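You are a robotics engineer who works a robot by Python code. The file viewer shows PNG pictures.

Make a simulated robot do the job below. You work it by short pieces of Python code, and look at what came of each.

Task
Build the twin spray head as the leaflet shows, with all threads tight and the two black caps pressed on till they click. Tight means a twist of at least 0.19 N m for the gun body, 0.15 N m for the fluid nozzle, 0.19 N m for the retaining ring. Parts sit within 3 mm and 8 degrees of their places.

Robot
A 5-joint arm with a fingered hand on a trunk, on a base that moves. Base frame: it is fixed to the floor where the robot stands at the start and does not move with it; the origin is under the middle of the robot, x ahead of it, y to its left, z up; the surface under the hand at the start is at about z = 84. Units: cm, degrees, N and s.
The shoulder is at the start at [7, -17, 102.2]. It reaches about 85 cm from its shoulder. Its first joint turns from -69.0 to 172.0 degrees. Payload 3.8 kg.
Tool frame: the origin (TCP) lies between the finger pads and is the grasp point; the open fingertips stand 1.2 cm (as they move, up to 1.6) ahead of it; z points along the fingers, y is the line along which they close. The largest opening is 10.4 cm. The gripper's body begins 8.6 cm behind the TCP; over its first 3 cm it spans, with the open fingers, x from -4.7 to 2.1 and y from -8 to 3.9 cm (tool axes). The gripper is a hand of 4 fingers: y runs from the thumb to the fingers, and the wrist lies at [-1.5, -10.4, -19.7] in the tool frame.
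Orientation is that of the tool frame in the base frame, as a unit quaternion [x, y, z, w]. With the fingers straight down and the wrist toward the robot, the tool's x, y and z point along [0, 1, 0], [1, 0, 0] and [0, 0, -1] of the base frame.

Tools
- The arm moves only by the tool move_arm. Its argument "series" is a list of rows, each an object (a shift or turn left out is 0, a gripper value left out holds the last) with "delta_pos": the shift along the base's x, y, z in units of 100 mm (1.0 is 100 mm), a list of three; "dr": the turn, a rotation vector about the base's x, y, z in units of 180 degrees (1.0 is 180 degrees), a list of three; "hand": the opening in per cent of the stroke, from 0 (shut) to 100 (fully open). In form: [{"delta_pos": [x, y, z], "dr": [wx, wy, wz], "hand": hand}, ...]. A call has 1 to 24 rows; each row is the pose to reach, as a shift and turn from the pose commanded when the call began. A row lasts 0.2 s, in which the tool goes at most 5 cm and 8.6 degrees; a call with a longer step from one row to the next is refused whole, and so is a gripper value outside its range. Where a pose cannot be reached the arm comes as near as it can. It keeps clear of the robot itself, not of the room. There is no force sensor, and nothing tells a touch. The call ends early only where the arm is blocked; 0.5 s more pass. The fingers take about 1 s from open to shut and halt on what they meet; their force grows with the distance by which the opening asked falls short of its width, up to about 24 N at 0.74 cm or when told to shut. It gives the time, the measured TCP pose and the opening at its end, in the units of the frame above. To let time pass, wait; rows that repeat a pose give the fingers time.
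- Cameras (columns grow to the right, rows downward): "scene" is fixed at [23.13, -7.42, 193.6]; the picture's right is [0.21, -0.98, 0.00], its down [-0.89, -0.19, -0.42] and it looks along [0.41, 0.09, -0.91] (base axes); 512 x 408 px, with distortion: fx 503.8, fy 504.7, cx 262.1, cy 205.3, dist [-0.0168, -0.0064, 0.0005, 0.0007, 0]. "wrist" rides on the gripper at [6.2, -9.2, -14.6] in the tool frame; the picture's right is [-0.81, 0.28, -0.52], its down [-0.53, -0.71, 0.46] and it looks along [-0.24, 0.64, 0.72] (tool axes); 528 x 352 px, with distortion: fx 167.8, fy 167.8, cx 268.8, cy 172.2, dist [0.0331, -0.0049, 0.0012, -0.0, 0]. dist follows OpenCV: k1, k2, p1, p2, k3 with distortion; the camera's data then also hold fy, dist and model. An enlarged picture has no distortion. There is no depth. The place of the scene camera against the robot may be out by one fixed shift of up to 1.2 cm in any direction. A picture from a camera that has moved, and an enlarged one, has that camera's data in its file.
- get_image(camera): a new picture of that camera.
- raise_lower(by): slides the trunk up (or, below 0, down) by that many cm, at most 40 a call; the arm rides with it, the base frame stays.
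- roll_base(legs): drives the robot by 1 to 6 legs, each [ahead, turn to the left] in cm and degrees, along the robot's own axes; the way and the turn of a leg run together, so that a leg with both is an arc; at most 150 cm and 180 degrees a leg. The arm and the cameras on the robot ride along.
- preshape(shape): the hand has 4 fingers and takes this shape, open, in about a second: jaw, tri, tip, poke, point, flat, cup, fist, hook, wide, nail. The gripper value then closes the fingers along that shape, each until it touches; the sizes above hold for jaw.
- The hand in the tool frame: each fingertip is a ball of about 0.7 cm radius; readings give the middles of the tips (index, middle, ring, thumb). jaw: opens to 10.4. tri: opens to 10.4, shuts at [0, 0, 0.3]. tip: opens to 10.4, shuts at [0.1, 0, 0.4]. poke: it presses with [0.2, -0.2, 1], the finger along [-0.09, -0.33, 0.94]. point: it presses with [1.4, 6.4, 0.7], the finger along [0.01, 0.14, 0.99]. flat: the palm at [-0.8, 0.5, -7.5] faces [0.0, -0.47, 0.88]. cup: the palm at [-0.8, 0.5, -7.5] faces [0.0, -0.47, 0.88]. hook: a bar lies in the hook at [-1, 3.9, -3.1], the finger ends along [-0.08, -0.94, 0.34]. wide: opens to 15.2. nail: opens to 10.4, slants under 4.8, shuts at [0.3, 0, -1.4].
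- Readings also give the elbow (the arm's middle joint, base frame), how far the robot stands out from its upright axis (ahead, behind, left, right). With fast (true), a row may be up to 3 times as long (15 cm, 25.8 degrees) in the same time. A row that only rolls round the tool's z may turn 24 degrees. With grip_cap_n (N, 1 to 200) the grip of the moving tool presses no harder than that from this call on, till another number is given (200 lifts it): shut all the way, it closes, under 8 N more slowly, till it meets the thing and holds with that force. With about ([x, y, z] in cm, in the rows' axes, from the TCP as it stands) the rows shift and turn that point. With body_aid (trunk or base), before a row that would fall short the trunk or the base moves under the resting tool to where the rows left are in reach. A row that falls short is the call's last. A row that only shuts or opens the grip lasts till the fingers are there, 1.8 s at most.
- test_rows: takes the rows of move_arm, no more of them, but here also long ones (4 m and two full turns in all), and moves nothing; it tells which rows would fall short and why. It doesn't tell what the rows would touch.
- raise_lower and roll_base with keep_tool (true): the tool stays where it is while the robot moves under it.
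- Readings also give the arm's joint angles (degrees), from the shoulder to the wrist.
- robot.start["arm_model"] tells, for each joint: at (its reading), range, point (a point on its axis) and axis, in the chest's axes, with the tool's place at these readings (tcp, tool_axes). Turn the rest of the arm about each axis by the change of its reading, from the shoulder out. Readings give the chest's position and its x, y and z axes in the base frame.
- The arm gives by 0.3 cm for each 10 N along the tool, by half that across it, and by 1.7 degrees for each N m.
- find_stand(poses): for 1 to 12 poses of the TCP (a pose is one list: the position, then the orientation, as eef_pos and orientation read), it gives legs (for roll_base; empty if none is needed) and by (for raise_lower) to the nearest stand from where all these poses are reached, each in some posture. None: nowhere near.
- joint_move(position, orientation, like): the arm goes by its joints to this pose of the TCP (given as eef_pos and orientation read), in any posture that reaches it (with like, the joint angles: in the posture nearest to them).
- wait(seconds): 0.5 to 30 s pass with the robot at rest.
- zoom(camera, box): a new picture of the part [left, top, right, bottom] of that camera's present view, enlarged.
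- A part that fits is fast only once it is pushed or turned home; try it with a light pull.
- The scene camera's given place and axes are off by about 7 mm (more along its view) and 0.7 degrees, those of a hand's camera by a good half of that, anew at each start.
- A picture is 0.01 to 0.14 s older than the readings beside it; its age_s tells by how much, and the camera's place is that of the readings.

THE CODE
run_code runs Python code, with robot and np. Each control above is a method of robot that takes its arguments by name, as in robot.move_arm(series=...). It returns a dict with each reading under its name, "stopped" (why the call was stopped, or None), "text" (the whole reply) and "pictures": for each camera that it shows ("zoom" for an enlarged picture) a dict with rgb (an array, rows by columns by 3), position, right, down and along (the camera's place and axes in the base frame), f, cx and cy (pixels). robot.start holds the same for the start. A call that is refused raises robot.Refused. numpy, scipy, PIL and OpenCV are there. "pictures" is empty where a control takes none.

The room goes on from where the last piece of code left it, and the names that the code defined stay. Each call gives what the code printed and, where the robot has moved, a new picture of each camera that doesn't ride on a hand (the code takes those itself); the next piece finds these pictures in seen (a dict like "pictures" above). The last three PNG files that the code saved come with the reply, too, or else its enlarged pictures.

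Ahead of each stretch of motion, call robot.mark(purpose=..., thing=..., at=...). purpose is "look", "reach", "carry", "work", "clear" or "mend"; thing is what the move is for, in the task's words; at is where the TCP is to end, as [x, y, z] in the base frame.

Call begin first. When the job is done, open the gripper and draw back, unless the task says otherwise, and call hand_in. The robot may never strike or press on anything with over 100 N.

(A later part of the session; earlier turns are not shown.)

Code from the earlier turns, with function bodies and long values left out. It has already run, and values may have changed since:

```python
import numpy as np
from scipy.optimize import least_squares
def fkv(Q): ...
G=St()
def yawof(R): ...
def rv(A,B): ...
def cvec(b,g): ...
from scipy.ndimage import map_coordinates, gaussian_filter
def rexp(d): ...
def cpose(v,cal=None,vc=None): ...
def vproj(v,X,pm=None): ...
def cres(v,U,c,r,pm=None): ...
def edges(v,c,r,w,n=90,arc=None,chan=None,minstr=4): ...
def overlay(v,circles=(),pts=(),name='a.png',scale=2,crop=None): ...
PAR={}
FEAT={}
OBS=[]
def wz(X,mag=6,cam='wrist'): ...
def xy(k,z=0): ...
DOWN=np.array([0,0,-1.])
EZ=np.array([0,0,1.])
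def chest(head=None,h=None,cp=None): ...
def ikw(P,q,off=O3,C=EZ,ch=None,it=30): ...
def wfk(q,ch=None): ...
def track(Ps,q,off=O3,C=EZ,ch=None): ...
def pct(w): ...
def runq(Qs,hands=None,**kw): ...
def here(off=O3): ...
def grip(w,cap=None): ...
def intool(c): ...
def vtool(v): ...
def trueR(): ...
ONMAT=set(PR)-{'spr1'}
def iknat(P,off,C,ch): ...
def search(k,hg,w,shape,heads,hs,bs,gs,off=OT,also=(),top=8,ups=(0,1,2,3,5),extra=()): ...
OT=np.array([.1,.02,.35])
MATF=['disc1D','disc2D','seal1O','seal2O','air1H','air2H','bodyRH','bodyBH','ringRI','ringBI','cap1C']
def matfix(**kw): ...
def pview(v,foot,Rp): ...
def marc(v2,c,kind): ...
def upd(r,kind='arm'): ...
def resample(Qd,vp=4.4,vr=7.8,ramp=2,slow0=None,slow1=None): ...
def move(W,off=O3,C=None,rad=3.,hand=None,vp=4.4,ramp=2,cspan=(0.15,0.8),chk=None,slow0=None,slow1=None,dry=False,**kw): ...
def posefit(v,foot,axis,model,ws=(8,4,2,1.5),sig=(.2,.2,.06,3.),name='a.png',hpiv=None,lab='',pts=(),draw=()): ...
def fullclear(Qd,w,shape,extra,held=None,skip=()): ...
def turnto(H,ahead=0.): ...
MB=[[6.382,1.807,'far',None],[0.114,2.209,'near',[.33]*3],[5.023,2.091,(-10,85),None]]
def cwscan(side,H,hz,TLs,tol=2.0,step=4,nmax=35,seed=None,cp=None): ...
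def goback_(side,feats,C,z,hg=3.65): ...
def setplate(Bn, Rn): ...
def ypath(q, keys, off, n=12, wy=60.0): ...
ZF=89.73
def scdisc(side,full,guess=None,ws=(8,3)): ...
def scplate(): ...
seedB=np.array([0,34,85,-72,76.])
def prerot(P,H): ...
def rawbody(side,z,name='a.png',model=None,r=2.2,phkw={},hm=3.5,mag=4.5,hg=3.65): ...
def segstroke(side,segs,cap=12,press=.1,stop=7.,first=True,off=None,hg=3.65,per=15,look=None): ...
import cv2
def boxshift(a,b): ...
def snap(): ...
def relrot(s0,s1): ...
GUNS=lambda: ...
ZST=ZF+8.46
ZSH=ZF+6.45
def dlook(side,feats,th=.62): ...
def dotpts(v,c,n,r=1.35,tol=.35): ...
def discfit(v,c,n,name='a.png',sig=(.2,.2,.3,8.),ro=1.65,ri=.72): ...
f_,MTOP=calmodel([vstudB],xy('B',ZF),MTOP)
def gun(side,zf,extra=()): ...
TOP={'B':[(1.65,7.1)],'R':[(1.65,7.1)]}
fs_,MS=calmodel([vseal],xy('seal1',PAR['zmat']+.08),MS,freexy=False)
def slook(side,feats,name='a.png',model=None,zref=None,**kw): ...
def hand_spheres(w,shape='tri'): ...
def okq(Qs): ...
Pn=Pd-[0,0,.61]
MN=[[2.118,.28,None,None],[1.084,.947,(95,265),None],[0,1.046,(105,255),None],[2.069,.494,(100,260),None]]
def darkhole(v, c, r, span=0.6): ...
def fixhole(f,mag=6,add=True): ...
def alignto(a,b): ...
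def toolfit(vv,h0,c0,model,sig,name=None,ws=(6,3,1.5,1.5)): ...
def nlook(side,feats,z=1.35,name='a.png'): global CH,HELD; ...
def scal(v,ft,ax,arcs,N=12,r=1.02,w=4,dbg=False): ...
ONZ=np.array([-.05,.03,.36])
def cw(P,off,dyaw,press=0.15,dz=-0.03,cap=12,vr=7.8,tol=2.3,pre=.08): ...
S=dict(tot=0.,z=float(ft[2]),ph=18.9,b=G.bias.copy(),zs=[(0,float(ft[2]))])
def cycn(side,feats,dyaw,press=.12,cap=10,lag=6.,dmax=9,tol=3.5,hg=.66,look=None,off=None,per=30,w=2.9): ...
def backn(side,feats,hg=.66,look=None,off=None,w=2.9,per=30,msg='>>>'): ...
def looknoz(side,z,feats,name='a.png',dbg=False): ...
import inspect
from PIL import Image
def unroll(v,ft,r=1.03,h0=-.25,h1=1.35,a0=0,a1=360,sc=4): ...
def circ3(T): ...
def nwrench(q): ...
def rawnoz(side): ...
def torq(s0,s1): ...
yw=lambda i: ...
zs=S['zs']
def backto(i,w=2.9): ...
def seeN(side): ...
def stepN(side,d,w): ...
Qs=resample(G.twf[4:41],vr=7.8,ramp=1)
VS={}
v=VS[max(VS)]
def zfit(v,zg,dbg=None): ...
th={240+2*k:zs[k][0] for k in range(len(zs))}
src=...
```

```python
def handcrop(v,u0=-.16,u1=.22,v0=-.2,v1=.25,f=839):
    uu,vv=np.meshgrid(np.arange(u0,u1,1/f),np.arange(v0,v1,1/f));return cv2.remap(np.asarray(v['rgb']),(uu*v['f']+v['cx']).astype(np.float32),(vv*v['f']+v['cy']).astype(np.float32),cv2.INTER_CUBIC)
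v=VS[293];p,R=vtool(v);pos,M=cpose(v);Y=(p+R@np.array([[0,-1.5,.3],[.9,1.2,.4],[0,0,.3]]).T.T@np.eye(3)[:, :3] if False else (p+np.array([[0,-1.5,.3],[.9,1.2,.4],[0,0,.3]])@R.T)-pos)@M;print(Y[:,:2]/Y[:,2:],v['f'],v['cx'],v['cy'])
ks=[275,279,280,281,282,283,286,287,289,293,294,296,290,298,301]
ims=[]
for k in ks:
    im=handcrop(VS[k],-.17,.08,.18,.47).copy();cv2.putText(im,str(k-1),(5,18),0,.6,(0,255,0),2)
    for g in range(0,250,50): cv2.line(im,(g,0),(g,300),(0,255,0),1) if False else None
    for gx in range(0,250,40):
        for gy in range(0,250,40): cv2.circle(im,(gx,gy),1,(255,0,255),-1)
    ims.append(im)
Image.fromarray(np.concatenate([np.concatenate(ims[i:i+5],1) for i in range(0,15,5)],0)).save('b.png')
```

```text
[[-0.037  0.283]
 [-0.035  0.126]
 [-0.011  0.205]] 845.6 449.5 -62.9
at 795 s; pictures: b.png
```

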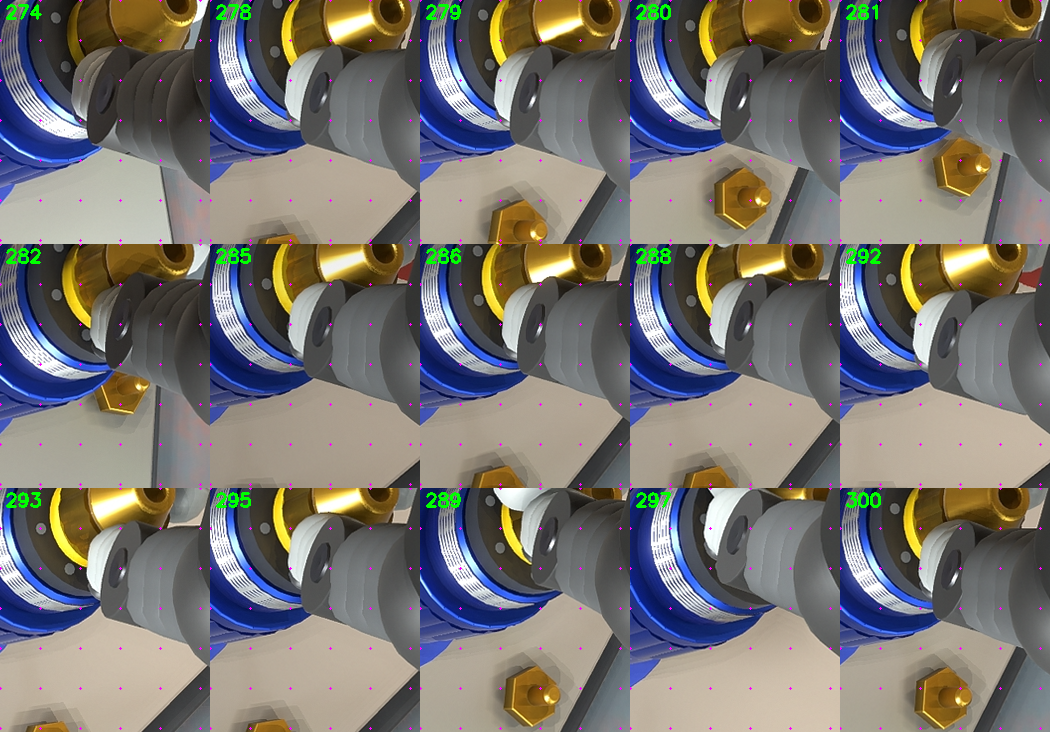

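```python
import time; print(G.st['time_s'], S['i'], S['tot'], S['ph'])
robot.mark(purpose='work',thing='fluid nozzle',at=[float(x) for x in xy('B',S['z']+1.0)])
def stepK(side,d):
    i0=S['i'];i1=min(i0+d,len(G.twf)-1);n=max(1,int(np.ceil((i1-i0)/6.5)))
    runq([G.twf[int(round(i0+(i1-i0)*(j+1)/n))] for j in range(n)]);S['i']=i1;G.tw=G.twf[:i1+1]
    seeN(side);print('  i',i1,'opening',G.st['opening'],'lag %.2f %.2f'%(rv(G.R,G.cmd[1])[2],rv(trueR(),G.cmd[1])[2]),'dq',(G.q-G.qc).round(1))
    return circ3(np.array(G.st['fingertips'])[[0,1,3]])[1]
backto(12);seeN('B');b0=G.bias.copy()
grip(0,cap=8);seeN('B');print('opening',G.st['opening'],'lag %.2f %.2f'%(rv(G.R,G.cmd[1])[2],rv(trueR(),G.cmd[1])[2]),'dq',(G.q-G.qc).round(1))
for k in range(2):
    rt=stepK('B',6)
    if rt<1.4 or abs(G.bias-b0).max()>.22: break
```

```text
795.1 40 -1414.6 14.2
   foot [-0.015 -0.051 -1.04 ] [15.0, 14.5] rt 2.23 bias [0.25 0.04 0.27]
  d 0.5 tot -1414.1 Psi -1402.9 [0.02 0.04 0.42] [ 0.93  2.    0.39 -0.85  2.2   0.34  0.01 -2.15  0.19]
opening 1.32 [[0.84, 1.08, 0.24], [-0.8, 1.22, 0.38], [-2.52, -0.75, -5.88], [-0.12, -1.29, 0.14]]
   foot [-0.012 -0.042 -1.067] [20.6, 20.0] rt 1.36 bias [0.26 0.07 0.29]
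  d 5.6 tot -1408.5 Psi -1397.1 [-0.    0.05  0.47] [ 0.84  1.08  0.24 -0.8   1.22  0.38 -0.12 -1.29  0.14]
opening 1.32 lag -0.35 -0.43 dq [ 0.6  0.  -0.4 -0.4 -0.1]
   foot [-0.023 -0.048 -1.045] [20.8, 19.3] rt 1.31 bias [0.34 0.11 0.32]
  d 0.0 tot -1408.5 Psi -1391.4 [-0.04  0.06  0.47] [ 0.8   1.04  0.26 -0.91  1.16  0.36  0.   -1.2   0.17]
  i 18 opening 1.06 lag -0.10 -0.08 dq [ 0.4  0.1 -0.  -0.   0.1]
at 799 s; pictures: scene, a.png, c.png
```

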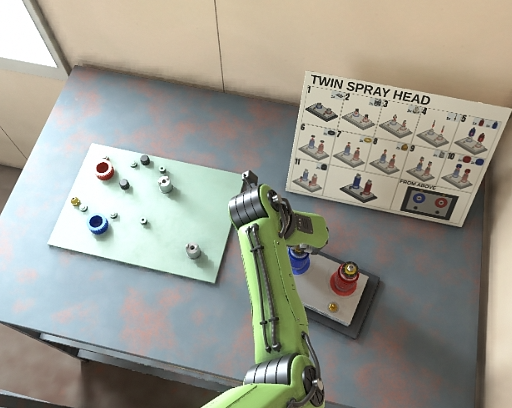

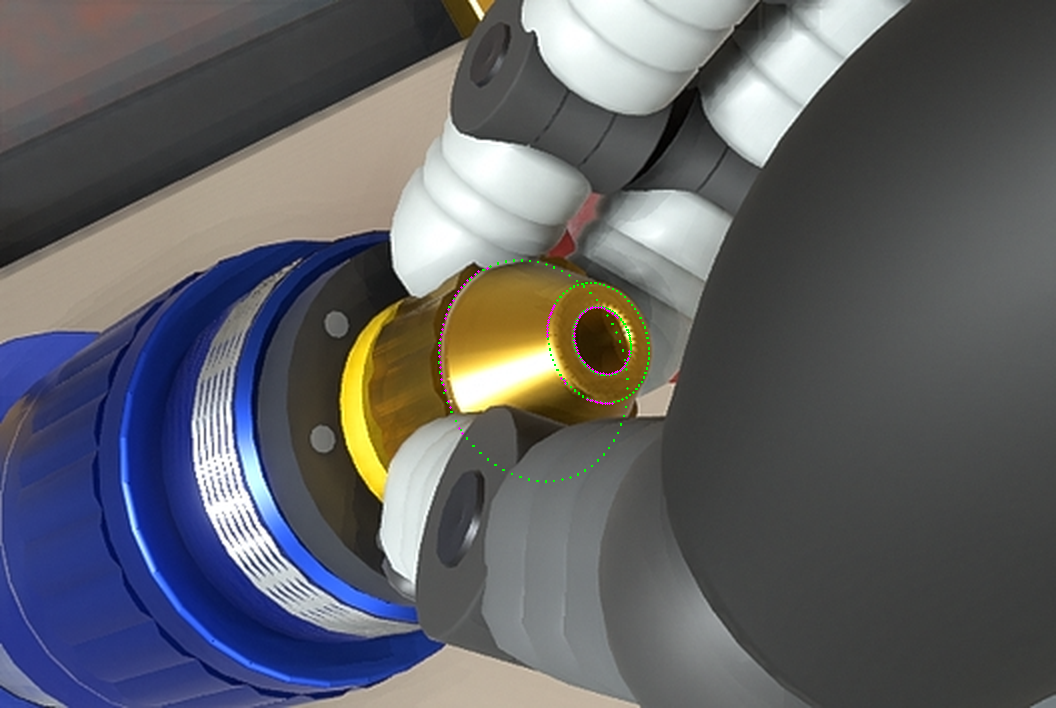

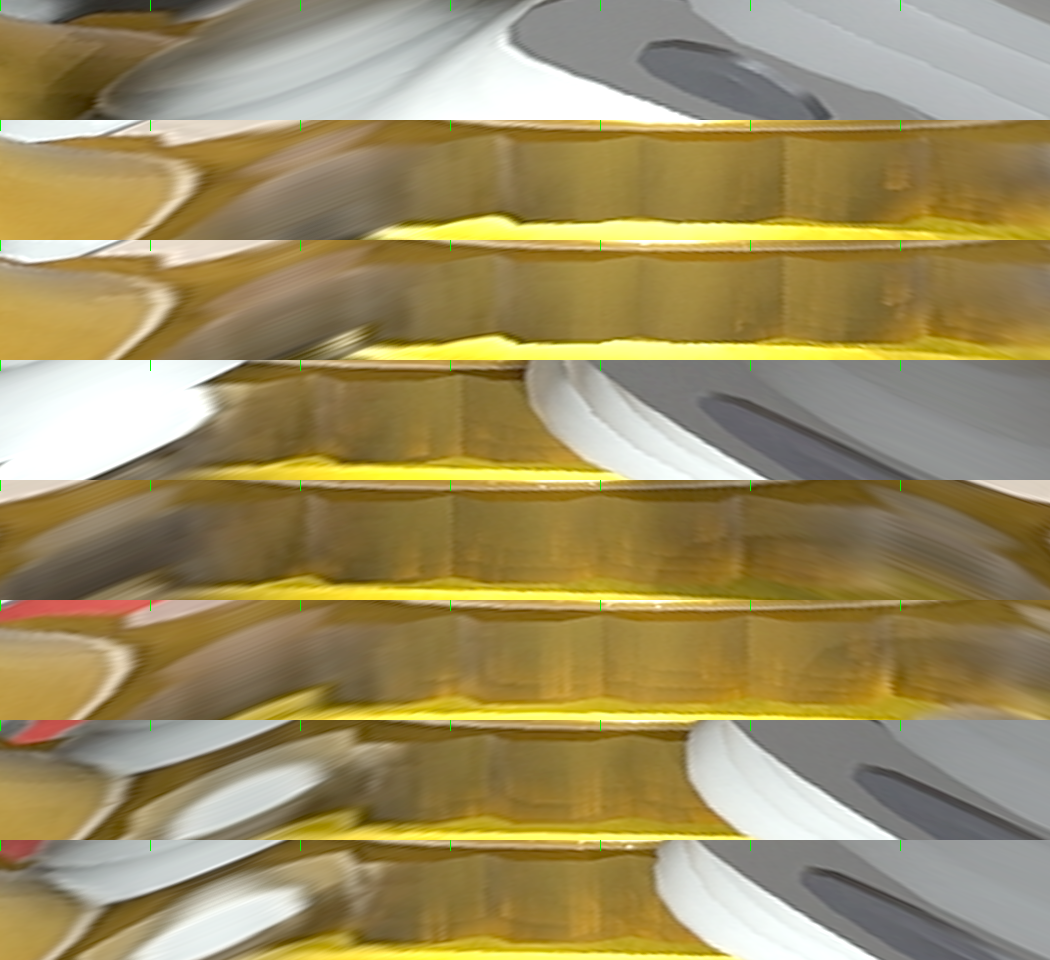

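```python
for i in range(186,228):
    l=G.log[i];T=np.array(l['fingertips'])
    print(i,l['time_s'],l['shape'],l['opening'],T[[0,1,3]].ravel(),l['eef_pos'][2])
print(PAR['zmat'])
```

```text
186 518.2 nail 9.41 [ 0.08  5.53  0.38 -0.93 -0.4  -4.48  0.   -5.89  0.21] 102.24
187 520.9 nail 9.99 [ 0.01  5.45  0.37 -0.86 -0.36 -4.68 -0.06 -6.06  0.19] 86.4
188 522.5 nail 4.44 [ 0.15  2.97 -1.42 -0.86 -0.36 -4.68  0.1  -2.99 -1.51] 86.24
189 524.2 nail 4.38 [ 0.15  2.97 -1.42 -0.86 -0.36 -4.68  0.1  -2.99 -1.51] 84.21
190 524.7 nail 4.35 [ 0.15  2.97 -1.42 -0.86 -0.36 -4.68  0.23 -2.91 -1.56] 84.17
191 525.4 nail 3.53 [ 0.19  2.33 -1.51 -0.86 -0.36 -4.68  0.12 -2.53 -1.67] 83.95
192 526.9 nail 2.53 [ 0.29  1.64 -1.3  -0.92 -0.32 -5.26  0.15 -2.48 -1.43] 86.7
193 529.4 nail 2.53 [ 0.29  1.64 -1.3  -0.89 -0.26 -5.75  0.15 -2.48 -1.43] 99.02
194 530.7 nail 2.6 [ 0.29  1.64 -1.3  -0.89 -0.26 -5.75 -0.04 -2.49 -1.49] 99.06
195 532.4 nail 2.56 [ 0.29  1.64 -1.3  -0.89 -0.26 -5.75  0.09 -2.46 -1.4 ] 97.93
196 534.2 nail 2.54 [ 0.29  1.64 -1.3  -0.89 -0.26 -5.75  0.09 -2.46 -1.4 ] 96.41
197 535.6 nail 4.25 [ 0.23  2.91 -1.32 -0.87 -0.4  -4.79  0.04 -3.07 -1.49] 96.4
198 536.9 nail 4.25 [ 0.23  2.91 -1.32 -0.87 -0.4  -4.79  0.04 -3.07 -1.49] 102.18
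199 540.0 nail 4.25 [ 0.23  2.91 -1.32 -0.88 -0.49 -4.77  0.04 -3.07 -1.49] 85.3
200 541.5 nail 4.26 [ 0.17  2.79 -1.28 -0.88 -0.49 -4.77  0.04 -3.07 -1.49] 84.12
201 542.2 nail 3.34 [ 0.21  2.17 -1.39 -0.88 -0.49 -4.77  0.21 -2.39 -1.55] 84.07
202 543.6 nail 2.66 [ 0.15  1.92 -1.28 -0.88 -0.28 -5.6   0.2  -2.17 -1.51] 86.73
203 547.4 nail 2.59 [ 0.23  1.9  -1.38 -0.91 -0.28 -5.75  0.16 -2.15 -1.39] 98.92
204 548.9 nail 2.59 [ 0.23  1.9  -1.38 -0.91 -0.28 -5.75  0.16 -2.15 -1.39] 98.03
205 550.5 nail 2.59 [ 0.23  1.9  -1.38 -0.91 -0.28 -5.75  0.16 -2.15 -1.39] 96.47
206 551.8 nail 4.0 [ 0.24  2.65 -1.38 -0.91 -0.28 -4.81  0.23 -2.75 -1.53] 96.42
207 555.8 nail 3.17 [ 0.17  2.25 -1.45 -0.91 -0.41 -4.68  0.18 -2.39 -1.48] 85.1
208 557.0 nail 3.19 [ 0.17  2.25 -1.45 -0.91 -0.41 -4.68  0.18 -2.39 -1.48] 84.07
209 557.7 nail 2.18 [ 0.29  1.62 -1.37 -0.91 -0.41 -4.68  0.22 -1.91 -1.52] 84.06
210 559.2 nail 1.48 [ 0.29  1.42 -1.27 -0.89 -0.35 -5.67  0.25 -1.68 -1.5 ] 86.83
211 562.1 nail 1.48 [ 0.29  1.42 -1.27 -0.88 -0.23 -5.67  0.25 -1.68 -1.5 ] 98.99
212 563.3 nail 1.48 [ 0.29  1.42 -1.27 -0.88 -0.23 -5.67  0.25 -1.68 -1.5 ] 97.74
213 564.9 nail 1.45 [ 0.31  1.41 -1.37 -0.88 -0.23 -5.67  0.29 -1.69 -1.33] 97.03
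214 566.3 nail 2.95 [ 0.23  2.2  -1.35 -0.84 -0.42 -4.74  0.21 -2.5  -1.37] 97.02
215 569.6 nail 2.75 [ 0.2   2.12 -1.44 -0.84 -0.42 -4.74  0.2  -2.14 -1.45] 93.73
216 570.9 nail 2.75 [ 0.2   2.12 -1.44 -0.84 -0.42 -4.74  0.2  -2.14 -1.45] 93.76
217 572.5 nail 2.75 [ 0.2   2.12 -1.44 -0.84 -0.42 -4.74  0.2  -2.14 -1.45] 85.52
218 574.0 nail 2.75 [ 0.2   2.03 -1.53 -0.84 -0.42 -4.74  0.2  -2.14 -1.45] 84.08
219 575.3 nail 1.75 [ 0.26  1.5  -1.41 -0.87 -0.43 -5.06  0.35 -1.59 -1.46] 84.14
220 577.5 nail 1.57 [ 0.26  1.5  -1.41 -0.92 -0.33 -5.72  0.35 -1.59 -1.46] 86.86
221 581.6 nail 1.6 [ 0.26  1.5  -1.41 -0.92 -0.33 -5.72  0.18 -1.63 -1.46] 99.51
222 583.0 nail 1.6 [ 0.26  1.5  -1.41 -0.92 -0.33 -5.72  0.18 -1.63 -1.46] 99.49
223 584.8 nail 1.6 [ 0.26  1.5  -1.41 -0.92 -0.33 -5.72  0.18 -1.63 -1.46] 97.9
224 586.7 nail 1.62 [ 0.26  1.42 -1.41 -0.89 -0.25 -5.58  0.21 -1.67 -1.49] 97.01
225 588.0 nail 2.94 [ 0.22  2.25 -1.38 -0.87 -0.41 -4.83  0.21 -2.33 -1.56] 96.97
226 592.3 nail 2.94 [ 0.22  2.25 -1.38 -0.87 -0.41 -4.83  0.21 -2.33 -1.56] 93.4
227 593.2 tri 9.43 [ 0.72  5.48  0.38 -0.91  5.23  0.52  0.19 -5.75  0.22] 93.37
84.70391702526597
at 799 s; pictures: none, as the robot has not moved
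```

```python
for k in range(3):
    rt=stepK('B',8)
    if abs(G.bias-b0).max()>.35: break
```

```text
foot [-0.035 -0.028 -1.071] [28.9, 28.9] rt 1.26 bias [0.29 0.07 0.21]
  d 8.6 tot -1399.9 Psi -1374.9 [0.02 0.02 0.39] [ 0.87  0.85  0.31 -0.91  1.16  0.36 -0.15 -1.11  0.1 ]
  i 26 opening 1.05 lag 0.04 -0.03 dq [ 0.4  0.  -0.1  0.  -0.1]
   foot [-0.034 -0.038 -1.059] [23.7, 23.8] rt 1.31 bias [0.27 0.05 0.22]
  d -5.1 tot -1405.0 Psi -1372.0 [0.08 0.02 0.37] [ 0.87  0.85  0.31 -0.88  1.14  0.43 -0.04 -1.27  0.1 ]
  i 34 opening 1.02 lag 0.01 -0.14 dq [ 0.2  0.1 -0.1 -0.1 -0.1]
   foot [-0.051 -0.03  -1.075] [28.5, 27.5] rt 1.34 bias [0.15 0.02 0.21]
  d 4.2 tot -1400.8 Psi -1359.4 [ 0.17 -0.06  0.38] [ 0.92  1.05  0.36 -0.82  0.87  0.28 -0.21 -1.33  0.22]
  i 42 opening 0.84 lag -0.35 -0.42 dq [ 0.3  0.1 -0.2 -0.2  0.2]
at 801 s; pictures: scene, a.png, c.png
```

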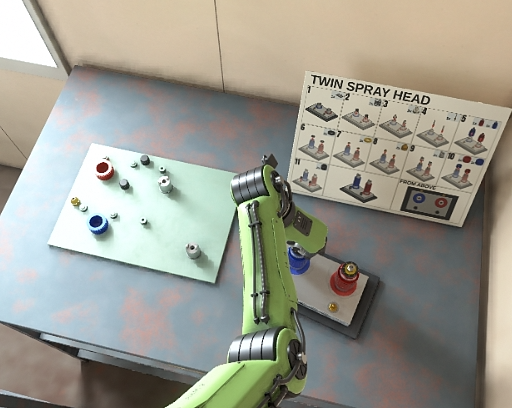

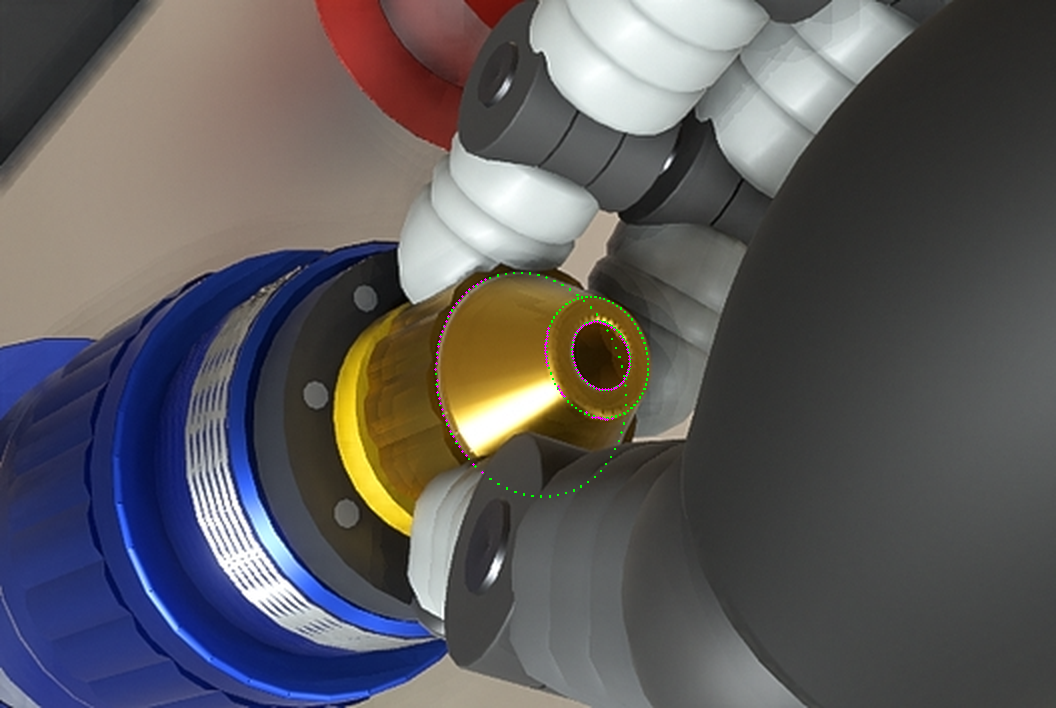

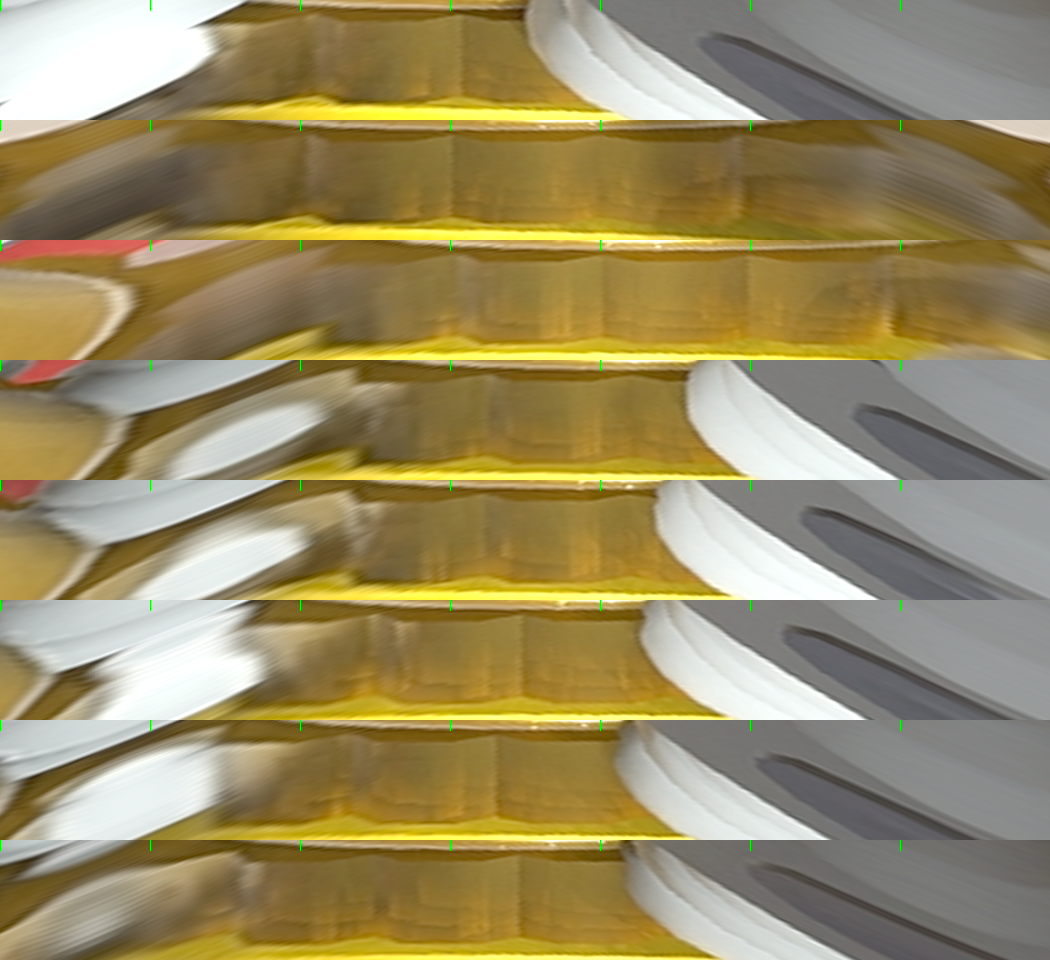

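```python
for k in range(2):
    t0=time.time();upd(robot.wait(seconds=.5));print(G.st['time_s'],'wall %.1f'%(time.time()-t0),G.st['opening'],G.st['eef_pos']);seeN('B')
ims=[np.asarray(robot.zoom(camera='wrist',box=[236,175,324,234])['pictures']['zoom']['rgb']).astype(float) for _ in range(3)]
print([np.abs(ims[0]-i).mean().round(2) for i in ims[1:]])
```

```text
801.7 wall 1.6 0.91 [60.64, -6.74, 98.13]
   foot [-0.052 -0.019 -1.072] [28.8, 27.4] rt 1.31 bias [0.17 0.04 0.22]
  d 0.1 tot -1400.7 Psi -1359.4 [ 0.16 -0.04  0.39] [ 0.89  0.98  0.28 -0.82  0.87  0.28 -0.21 -1.33  0.22]
802.2 wall 1.6 0.91 [60.64, -6.73, 98.13]
   foot [-0.053 -0.022 -1.069] [29.0, 27.3] rt 1.31 bias [0.17 0.05 0.23]
  d 0.1 tot -1400.6 Psi -1359.3 [ 0.16 -0.03  0.4 ] [ 0.89  0.98  0.28 -0.82  0.87  0.28 -0.21 -1.33  0.22]
[np.float64(6.97), np.float64(6.13)]
at 802 s; pictures: scene, a.png, c.png
```

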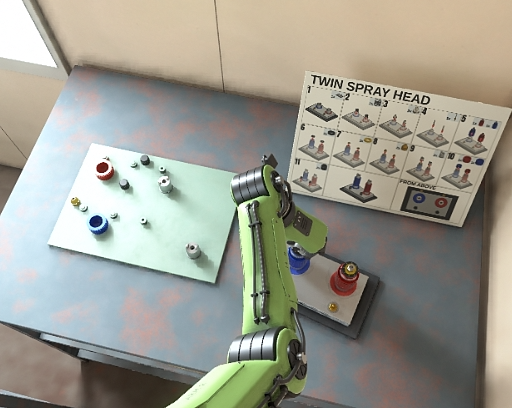

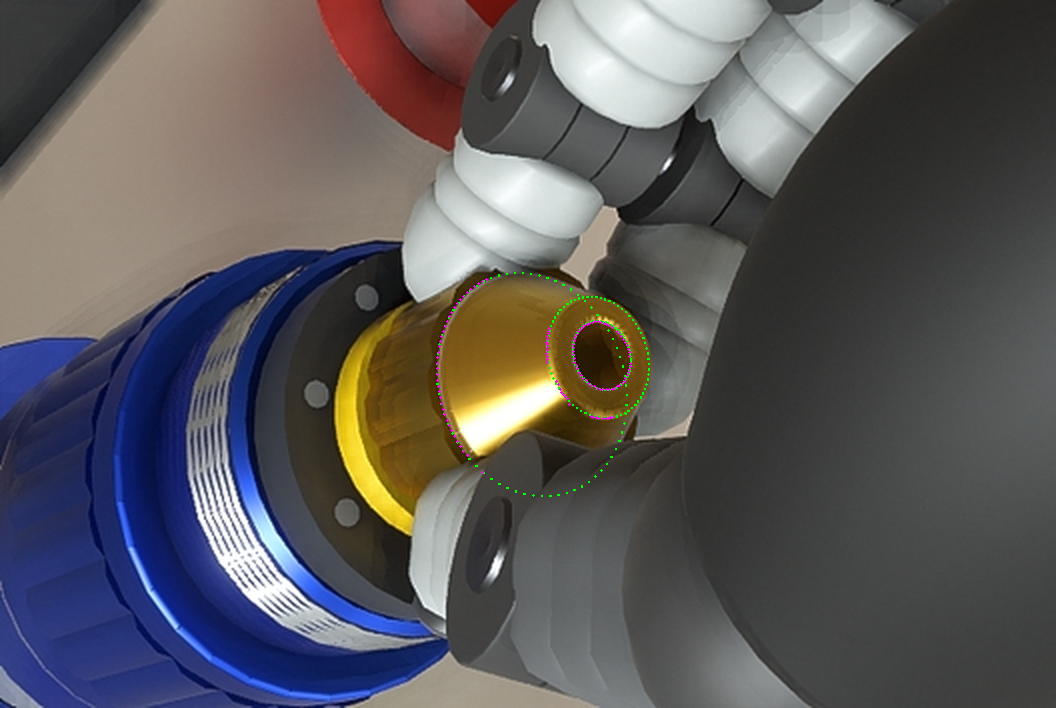

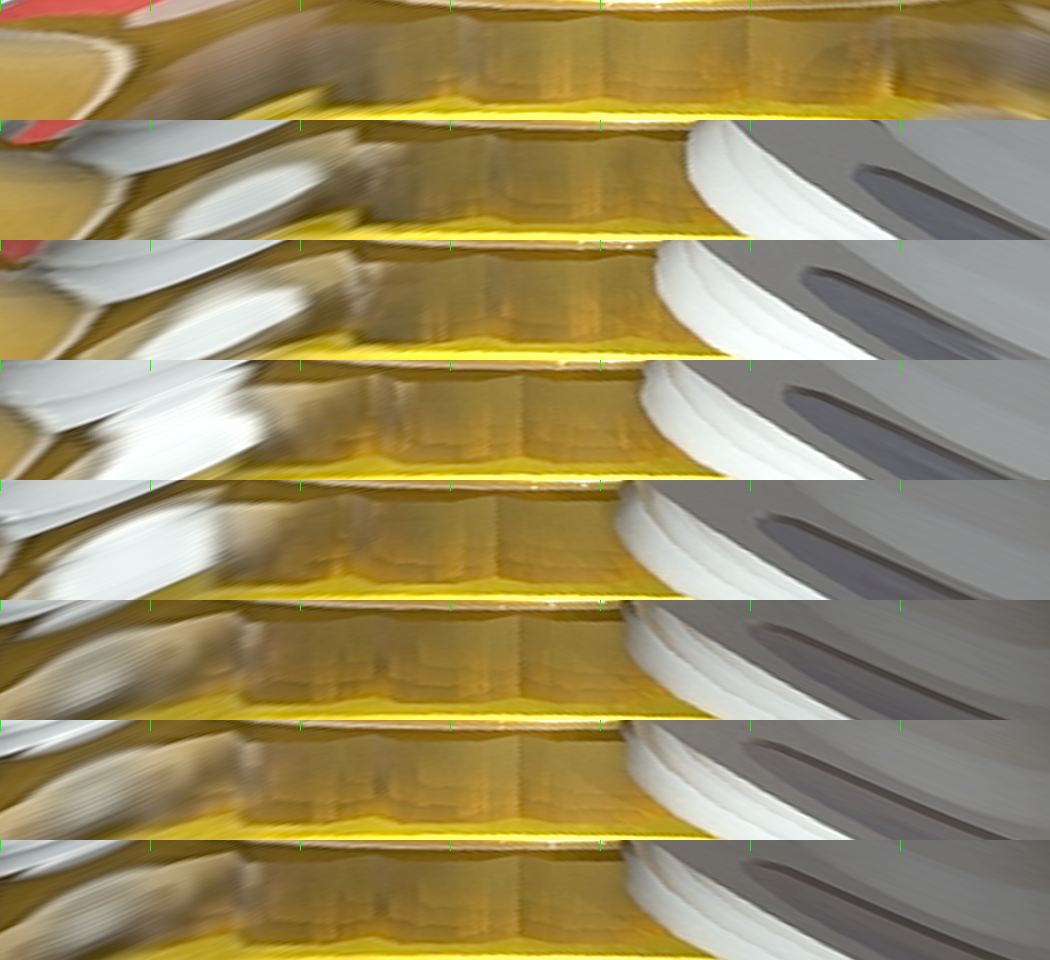

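```python
s0=snap();grip(pct(2.9));s1=snap();W=torq(s0,s1);seeN('B');SB=dict(S)
print(ONMAT,MATF,TOP)
```

```text
opening 3.01 [[0.86, 2.23, 0.42], [-0.9, 2.12, 0.3], [-2.5, -0.72, -5.65], [-0.07, -2.24, 0.27]]
rot [ 0.098 -0.068  0.006] +- [0.015 0.013 0.006] tcp shift [ 0.135 -0.012 -0.1  ] inl [32, 14, 0, 30, 41, 44, 44, 23] of 229 | readings [ 0.11 -0.01 -0.  ] [0.08 0.06 0.06] [-0.16  0.08 -0.09]
wrench on hand [-9.014  0.817  3.321 -0.058  0.04  -0.004] proj [-9.081  0.733  3.366  0.003  0.033 -0.007] F tool [-9.3 -0.1 -2.9] n [-0.99  0.1   0.06]
   foot [-0.037 -0.024 -1.068] [0.5, 28.9] rt 2.30 bias [0.31 0.03 0.13]
  d 1.5 tot -1399.1 Psi -1357.8 [ 0.02 -0.04  0.3 ] [ 0.86  2.23  0.42 -0.9   2.12  0.3  -0.07 -2.24  0.27]
{'pegA', 'ringB', 'noz1', 'pegD', 'air2', 'pegC', 'air1', 'cap2', 'pegB', 'ringR', 'cap1'} ['air1H', 'air2H', 'bodyRH', 'bodyBH', 'ringRI', 'ringBI', 'cap1C'] {'B': [(1.65, 7.1), (1.08, 7.5)], 'R': [(1.65, 7.1), (1.08, 7.5)]}
at 804 s; pictures: scene, a.png, c.png
```

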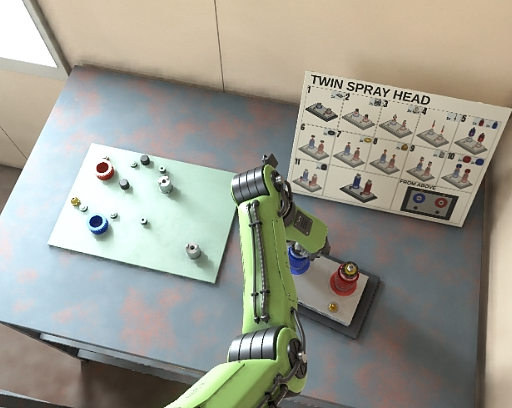

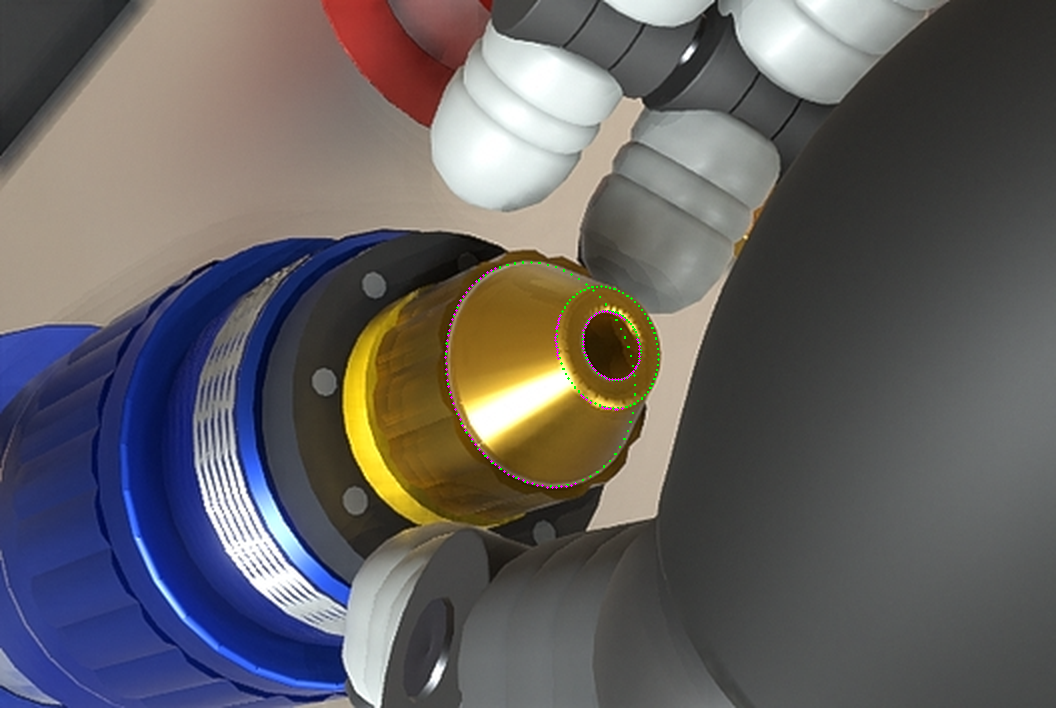

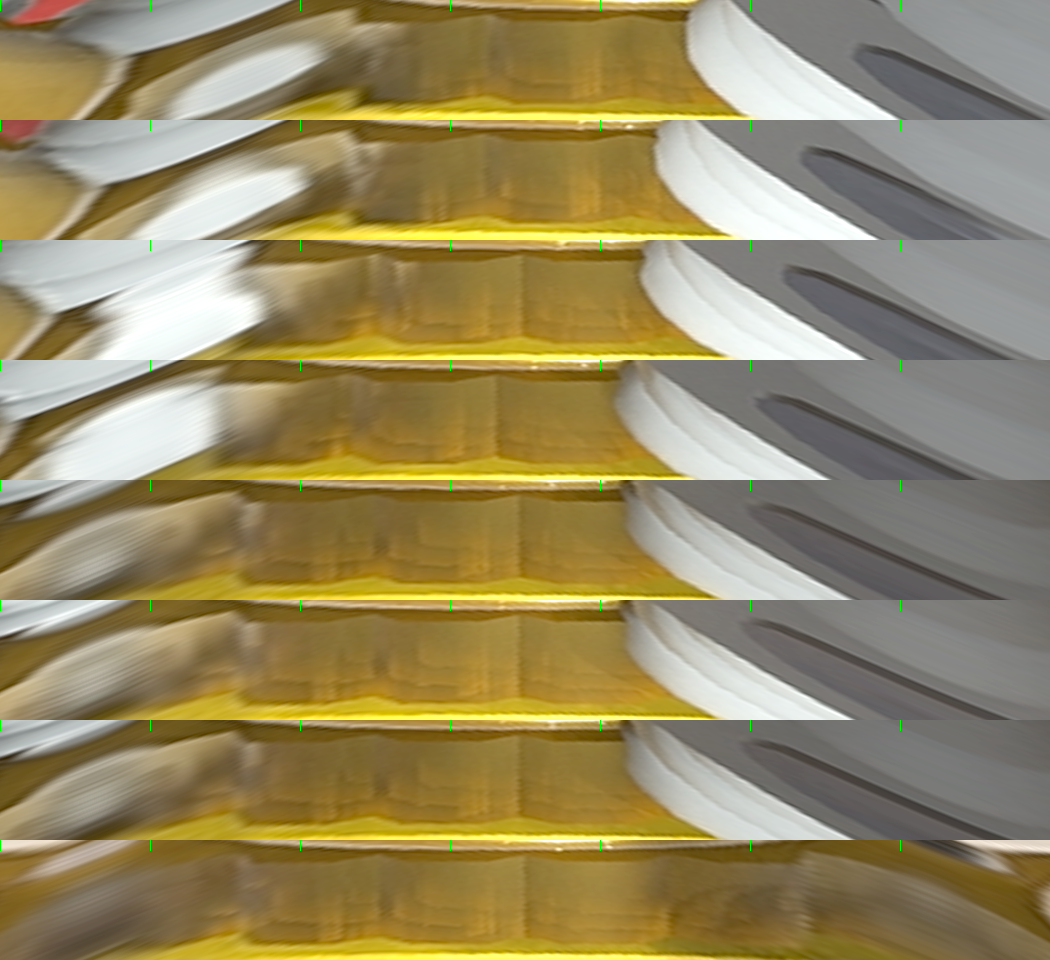

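```python
TOP['B']=[(1.65,7.1),(1.08,8.5),(.7,9.2),(.5,9.55)]
print(G.cp,G.head,G.qc.round(1),OT)
o=search('noz1',.98,2.9,'tri',[70,72,74,76,78,80],[138.3,143,148.3],[0,2,-2],[0,2,-2],off=ONZ,top=10)
TLs=[(b,g) for b in np.arange(0,6.1,.5) for g in np.arange(-2,6.1,1.)]
for h in (138.3,143,148.3):
    for H in (15,17,18,19.4,21,23):
        r=cwscan('R',H,h-(ZST-1+.3+.36),TLs,tol=2.6,step=3,seed=seedB)
        print(h,H,r[0] if r else None)
```

```text
[  1.023  16.682 148.282] 27.997553010822774 [  16.8   30.9   70.1 -104.1  108.5] [0.1  0.02 0.35]
1.03 pegB 76 138.3 0 0 -3 [] [ 11.  36.  67. -69.  74.]
1.26 pegB 78 138.3 0 0 -9 [] [ 11.  37.  65. -73.  81.]
1.36 pegB 80 138.3 0 0 -19 [] [ 12.  38.  62. -77.  89.]
1.0 pegB 80 143 0 0 -2 [] [  9.  37.  56. -59.  78.]
0.94 pegB 74 138.3 0 -2 0 [] [ 12.  35.  68. -66.  72.]
0.92 pegB 76 138.3 0 2 1 [] [ 11.  36.  66. -68.  70.]
1.13 pegB 76 138.3 0 -2 -5 [] [ 11.  36.  67. -69.  78.]
1.15 pegB 78 138.3 0 2 -6 [] [ 11.  37.  65. -72.  77.]
1.36 pegB 78 138.3 0 -2 -12 [] [ 11.  37.  66. -73.  85.]
0.91 pegB 78 143 0 -2 1 [] [ 10.  36.  57. -56.  75.]
138.3 15 (np.float64(15.0), (np.float64(2.5), np.float64(0.0)), -76, np.float64(2.6), array([  15.,   36.,   91., -105.,   82.]))
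138.3 17 (np.float64(15.0), (np.float64(0.5), np.float64(0.0)), -78, np.float64(2.4), array([  13.,   38.,   92., -106.,   86.]))
138.3 18 (np.float64(15.0), (np.float64(0.0), np.float64(5.0)), -72, np.float64(2.3), array([  13.,   38.,   91., -106.,   79.]))
138.3 19.4 (np.float64(3.0), (np.float64(0.0), np.float64(5.0)), -83, np.float64(0.4), array([  15.,   39.,   87., -111.,   87.]))
138.3 21 None
138.3 23 None
143 15 (np.float64(48.0), (np.float64(5.5), np.float64(5.0)), -70, np.float64(2.6), array([ 16.,  33.,  82., -97.,  74.]))
143 17 (np.float64(42.0), (np.float64(3.0), np.float64(4.0)), -72, np.float64(2.6), array([ 13.,  35.,  84., -98.,  79.]))
143 18 (np.float64(42.0), (np.float64(2.0), np.float64(5.0)), -70, np.float64(2.6), array([ 12.,  36.,  85., -97.,  79.]))
143 19.4 (np.float64(36.0), (np.float64(0.0), np.float64(1.0)), -77, np.float64(2.4), array([  9.,  38.,  87., -98.,  89.]))
143 21 (np.float64(27.0), (np.float64(0.0), np.float64(6.0)), -79, np.float64(1.1), array([  11.,   38.,   82., -102.,   87.]))
143 23 None
148.3 15 (np.float64(9.0), (np.float64(0.5), np.float64(0.0)), -50, np.float64(2.5), array([  5.,  33.,  84., -73.,  67.]))
148.3 17 (np.float64(84.0), (np.float64(5.0), np.float64(2.0)), -72, np.float64(2.3), array([ 12.,  33.,  76., -87.,  82.]))
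148.3 18 (np.float64(84.0), (np.float64(3.5), np.float64(0.0)), -73, np.float64(2.6), array([  9.,  34.,  78., -87.,  86.]))
148.3 19.4 (np.float64(87.0), (np.float64(2.0), np.float64(1.0)), -71, np.float64(2.6), array([  7.,  35.,  79., -86.,  85.]))
148.3 21 (np.float64(84.0), (np.float64(0.5), np.float64(0.0)), -73, np.float64(2.2), array([  5.,  37.,  80., -87.,  90.]))
148.3 23 (np.float64(75.0), (np.float64(0.0), np.float64(6.0)), -72, np.float64(1.9), array([  6.,  37.,  77., -90.,  86.]))
at 804 s; pictures: none, as the robot has not moved
```

```python
o=search('noz1',.98,2.9,'tri',[76,80,82,84,86,88,90],[148.3],[0,2,-2,4],[0,2,-2,-4],off=ONZ,top=8)
for H in (18,19.4):
    for z in (ZST+.4,ZST+3,ZST+5):
        q=iknat(xy('R',z+1.0),ONZ,EZ,chest(H,148.3))
        q2,e=ikw(xy('R',z+1.0),seedB,ONZ,EZ,chest(H,148.3))
        print(H,round(z,1),None if q is None else q.round(0),q2.round(0),round(e,3),round(yawof(wfk(q2,chest(H,148.3))[1])))
```

```text
0.93 pegB 86 148.3 0 0 0 [] [ 10.  37.  39. -44.  81.]
1.18 pegB 88 148.3 0 0 -7 [] [ 11.  38.  36. -47.  88.]
1.03 pegB 86 148.3 0 -2 -3 [] [  9.  37.  39. -44.  85.]
1.06 pegB 88 148.3 0 2 -3 [] [ 11.  38.  35. -46.  83.]
1.28 pegB 88 148.3 0 -2 -10 [] [ 10.  38.  36. -48.  92.]
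0.92 pegB 84 148.3 0 -4 0 [] [  9.  36.  41. -41.  82.]
1.04 pegB 84 148.3 2 0 -3 [] [ 15.  36.  35. -45.  79.]
1.1 pegB 86 148.3 0 -4 -5 [] [  8.  37.  40. -44.  88.]
18 98.6 [  4.  36.  86. -84.  79.] [  4.  36.  86. -84.  79.] 0.0 -62
18 101.2 [  7.  37.  89. -92.  83.] [  7.  37.  89. -92.  83.] 0.0 -69
18 103.2 [  9.  37.  90. -98.  86.] [  9.  37.  90. -98.  86.] 0.0 -74
19.4 98.6 [  5.  37.  85. -87.  85.] [  5.  37.  85. -87.  85.] 0.0 -68
19.4 101.2 [  8.  37.  87. -96.  90.] [  8.  37.  87. -96.  90.] 0.0 -76
19.4 103.2 [  11.   38.   87. -103.   93.] [  11.   38.   87. -103.   93.] 0.0 -83
at 804 s; pictures: none, as the robot has not moved
```

```python
robot.mark(purpose='reach',thing='fluid nozzle',at=[float(x) for x in xy('noz1',86.1)])
P0=here(ONZ)
Qs=move([P0+[0,0,4.5]],off=ONZ,dry=True);print(Qs[-1].round(0),fullclear(G.dense,2.9,'tri',gun('R',ZF)))
runq(Qs)
turnto(87.)
Pn=xy('noz1',PAR['zmat']+.08+.92)
Qs=move([Pn+[-3,2,9],Pn+[0,0,4.0]],off=ONZ,C=EZ,dry=True);print(len(Qs),Qs[-1].round(0),fullclear(G.dense,2.9,'tri',GUNS()),okq(Qs)['text'][:200])
```

```text
Traceback (most recent call last):
  File "code244", line 3, in <module>
    Qs=move([P0+[0,0,4.5]],off=ONZ,dry=True);print(Qs[-1].round(0),fullclear(G.dense,2.9,'tri',gun('R',ZF)))
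  File "code66", line 18, in move
    plan(W,off,C,rad,vp,ramp,cspan);Qs=resample(G.dense,vp=vp,ramp=ramp,slow0=slow0,slow1=slow1)
    ~~~~^^^^^^^^^^^^^^^^^^^^^^^^^^^
  File "code43", line 7, in plan
    G.dense=track(Ps,G.qc,off,Cs)
            ~~~~~^^^^^^^^^^^^^^^^
  File "code28", line 31, in track
    if e>0.01 or not inlim(qn,1) or (i and abs(qn-q).max()>8): raise RuntimeError(f'path fails at {P} q={qn} e={e:.2f}')
                                                               ^^^^^^^^^^^^^^^^^^^^^^^^^^^^^^^^^^^^^^^^^^^^^^^^^^^^^^^^^
RuntimeError: path fails at [60.191 -6.751 98.074] q=[  11.645   32.409   77.869 -100.061   97.906] e=0.01
at 804 s; pictures: none, as the robot has not moved
```

```python
P0=here(ONZ);C0=G.cmd[1].T@DOWN;y0=yawof(G.cmd[1])
for dy,C in [(0,C0),(10,cvec(0,0)),(15,cvec(0,0))]:
    try:
        Qd=ypath(G.qc,[(P0+[0,0,2.2],y0+dy*.3,C0),(P0+[0,0,4.6],y0+dy,C)],ONZ)
        p,R=wfk(Qd[-1]);print(dy,Qd[-1].round(0),(R.T@DOWN).round(3),round(yawof(R)),fullclear(Qd,2.9,'tri',gun('R',ZF)))
    except Exception as e: print(dy,e)
```

```text
0 [  17.   33.   78. -113.  107.] [0.053 0.046 0.998] -95 {}
10 [  11.   34.   86. -108.  103.] [-0.004  0.041  0.999] -85 {}
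15 [   9.   35.   88. -106.  100.] [-0.005  0.036  0.999] -80 {}
at 804 s; pictures: none, as the robot has not moved
```

```python
Qd=ypath(G.qc,[(P0+[0,0,2.2],y0+4.5,C0),(P0+[0,0,4.6],y0+15,cvec(0,0))],ONZ)
runq(resample(Qd,vp=2.5,ramp=1))
turnto(87.)
Pn=xy('noz1',PAR['zmat']+.08+.92)
def jpath(q0,q1,n=40): return np.linspace(q0,q1,n)
try:
    Qs=move([Pn+[-3,2,9],Pn+[0,0,4.0]],off=ONZ,C=EZ,dry=True);print(len(Qs),Qs[-1].round(0),fullclear(G.dense,2.9,'tri',GUNS()),okq(Qs)['text'][:200])
except Exception as e: print(e)
```

```text
base [  1.15   16.57  148.292] 86.49 t 808.0 q-qc [ 0.68 -0.14 -0.63 -0.17 -0.18]
path fails at [ 52.981  54.259 101.491] q=[   5.954   36.123   90.453 -101.64    94.577] e=0.10
at 808 s; pictures: scene
```

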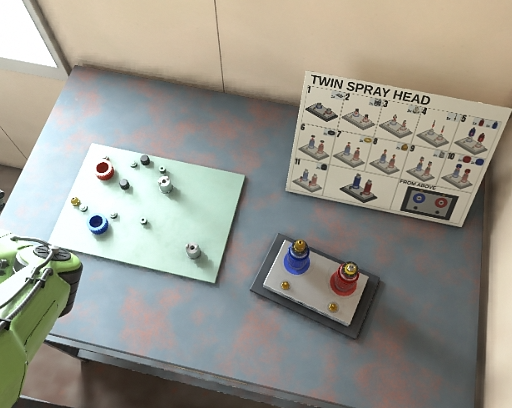

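```python
def jroute(P,off,C,up=4.,q0=None,seed=None,via=()):
    q0=G.qc if q0 is None else q0
    qa=iknat(P-G.bias+[0,0,up],off,C,chest()) if seed is None else ikw(P-G.bias+[0,0,up],seed,off,C)[0]
    D=track([P-G.bias+[0,0,up*(1-s)] for s in np.linspace(0,1,12)],qa,off,C)
    K=[q0]+list(via)+[qa];Q=np.concatenate([np.linspace(a,b,40,endpoint=False) for a,b in zip(K[:-1],K[1:])]+[D])
    # even spacing by tool travel, then round the corner
    p=fkv(Q)[0];s=np.r_[0,np.cumsum(np.linalg.norm(np.diff(p,axis=0),axis=1)+.08*np.abs(np.diff(Q,axis=0)).max(1))];n=int(s[-1]/.25)
    Q=np.stack([np.interp(np.linspace(0,s[-1],n),s,Q[:,j]) for j in range(5)],1)
    pad=min(24,n-2);Qe=np.r_[2*Q[0]-Q[pad:0:-1],Q,2*Q[-1]-Q[-2:-pad-2:-1]];return gaussian_filter(Qe,(5,0))[pad:-pad]
Qd=jroute(Pn+[0,0,3.6],ONZ,EZ,up=4.)
Qs=resample(Qd);print(len(Qs),Qs[-1].round(0),round(yawof(wfk(Qs[-1])[1])),[wfk(q)[0].round(0) for q in Qs[::2]],fullclear(Qd,2.9,'tri',GUNS()),okq(Qs)['text'][:200])
```

```text
11 [ 14.  38.  42. -66.  98.] -24 [array([ 53.,  55., 102.]), array([59., 54., 98.]), array([64., 49., 94.]), array([65., 47., 91.]), array([65., 47., 90.]), array([65., 47., 90.])] {'noz1': (2.0, 0.99), 'pegB': (3.06, 0.99)} every row is in reach
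fingertips at the last pose, as now bent (base frame): [[67.5, 47.5, 89.2], [66.7, 45.9, 89.2], [63.5, 45.6, 95.2], [63.0, 48.4, 89.3]]
at 808 s; pictures: scene
```

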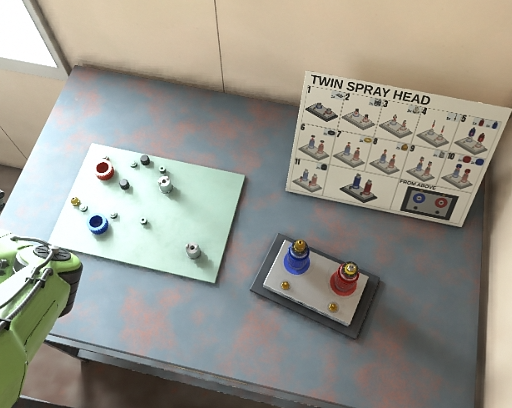

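```python
runq(Qs,[pct(2.9)]*len(Qs))
print([f for f in FEAT if '@' not in f and FEAT[f][0] in ONMAT])
matfix(verbose=True)
v=wz(xy('noz1',PAR['zmat']+1),6);ft,ax=posefit(v,xy('noz1',PAR['zmat']+.08),EZ,MN,sig=(.3,.3,.03,.3),name='a.png');print(ft,xy('noz1'),intool(ft+ax*.92))
```

```text
['noz1T', 'air1T', 'air2T', 'ringBT', 'ringRT', 'cap1T', 'cap2T', 'pegAT', 'pegBT', 'pegCT', 'pegDT', 'air1H', 'air2H', 'ringRI', 'ringBI', 'cap1C', 'cap2C', 'pegAC', 'pegBC', 'pegCC', 'pegDC', 'noz1H', 'noz1K', 'noz1B']
fix [] no []
bias [-0.192  0.25   0.033] rot [-0.1   0.28 -0.41] q-qc [ 0.96 -0.15 -0.87 -0.11 -0.39] vc [0. 0. 0.]
 moved [-0.086 -0.087 -0.033] piv [-0.09  -0.08  -0.034] axis [-0.003  0.006  1.   ] tilt 0.4 inliers [41, 53, 37, 31] []
[65.465 47.164 84.752] [65.551 47.251  0.   ] [-0.135  0.55   3.895]
at 811 s; pictures: scene, a.png
```

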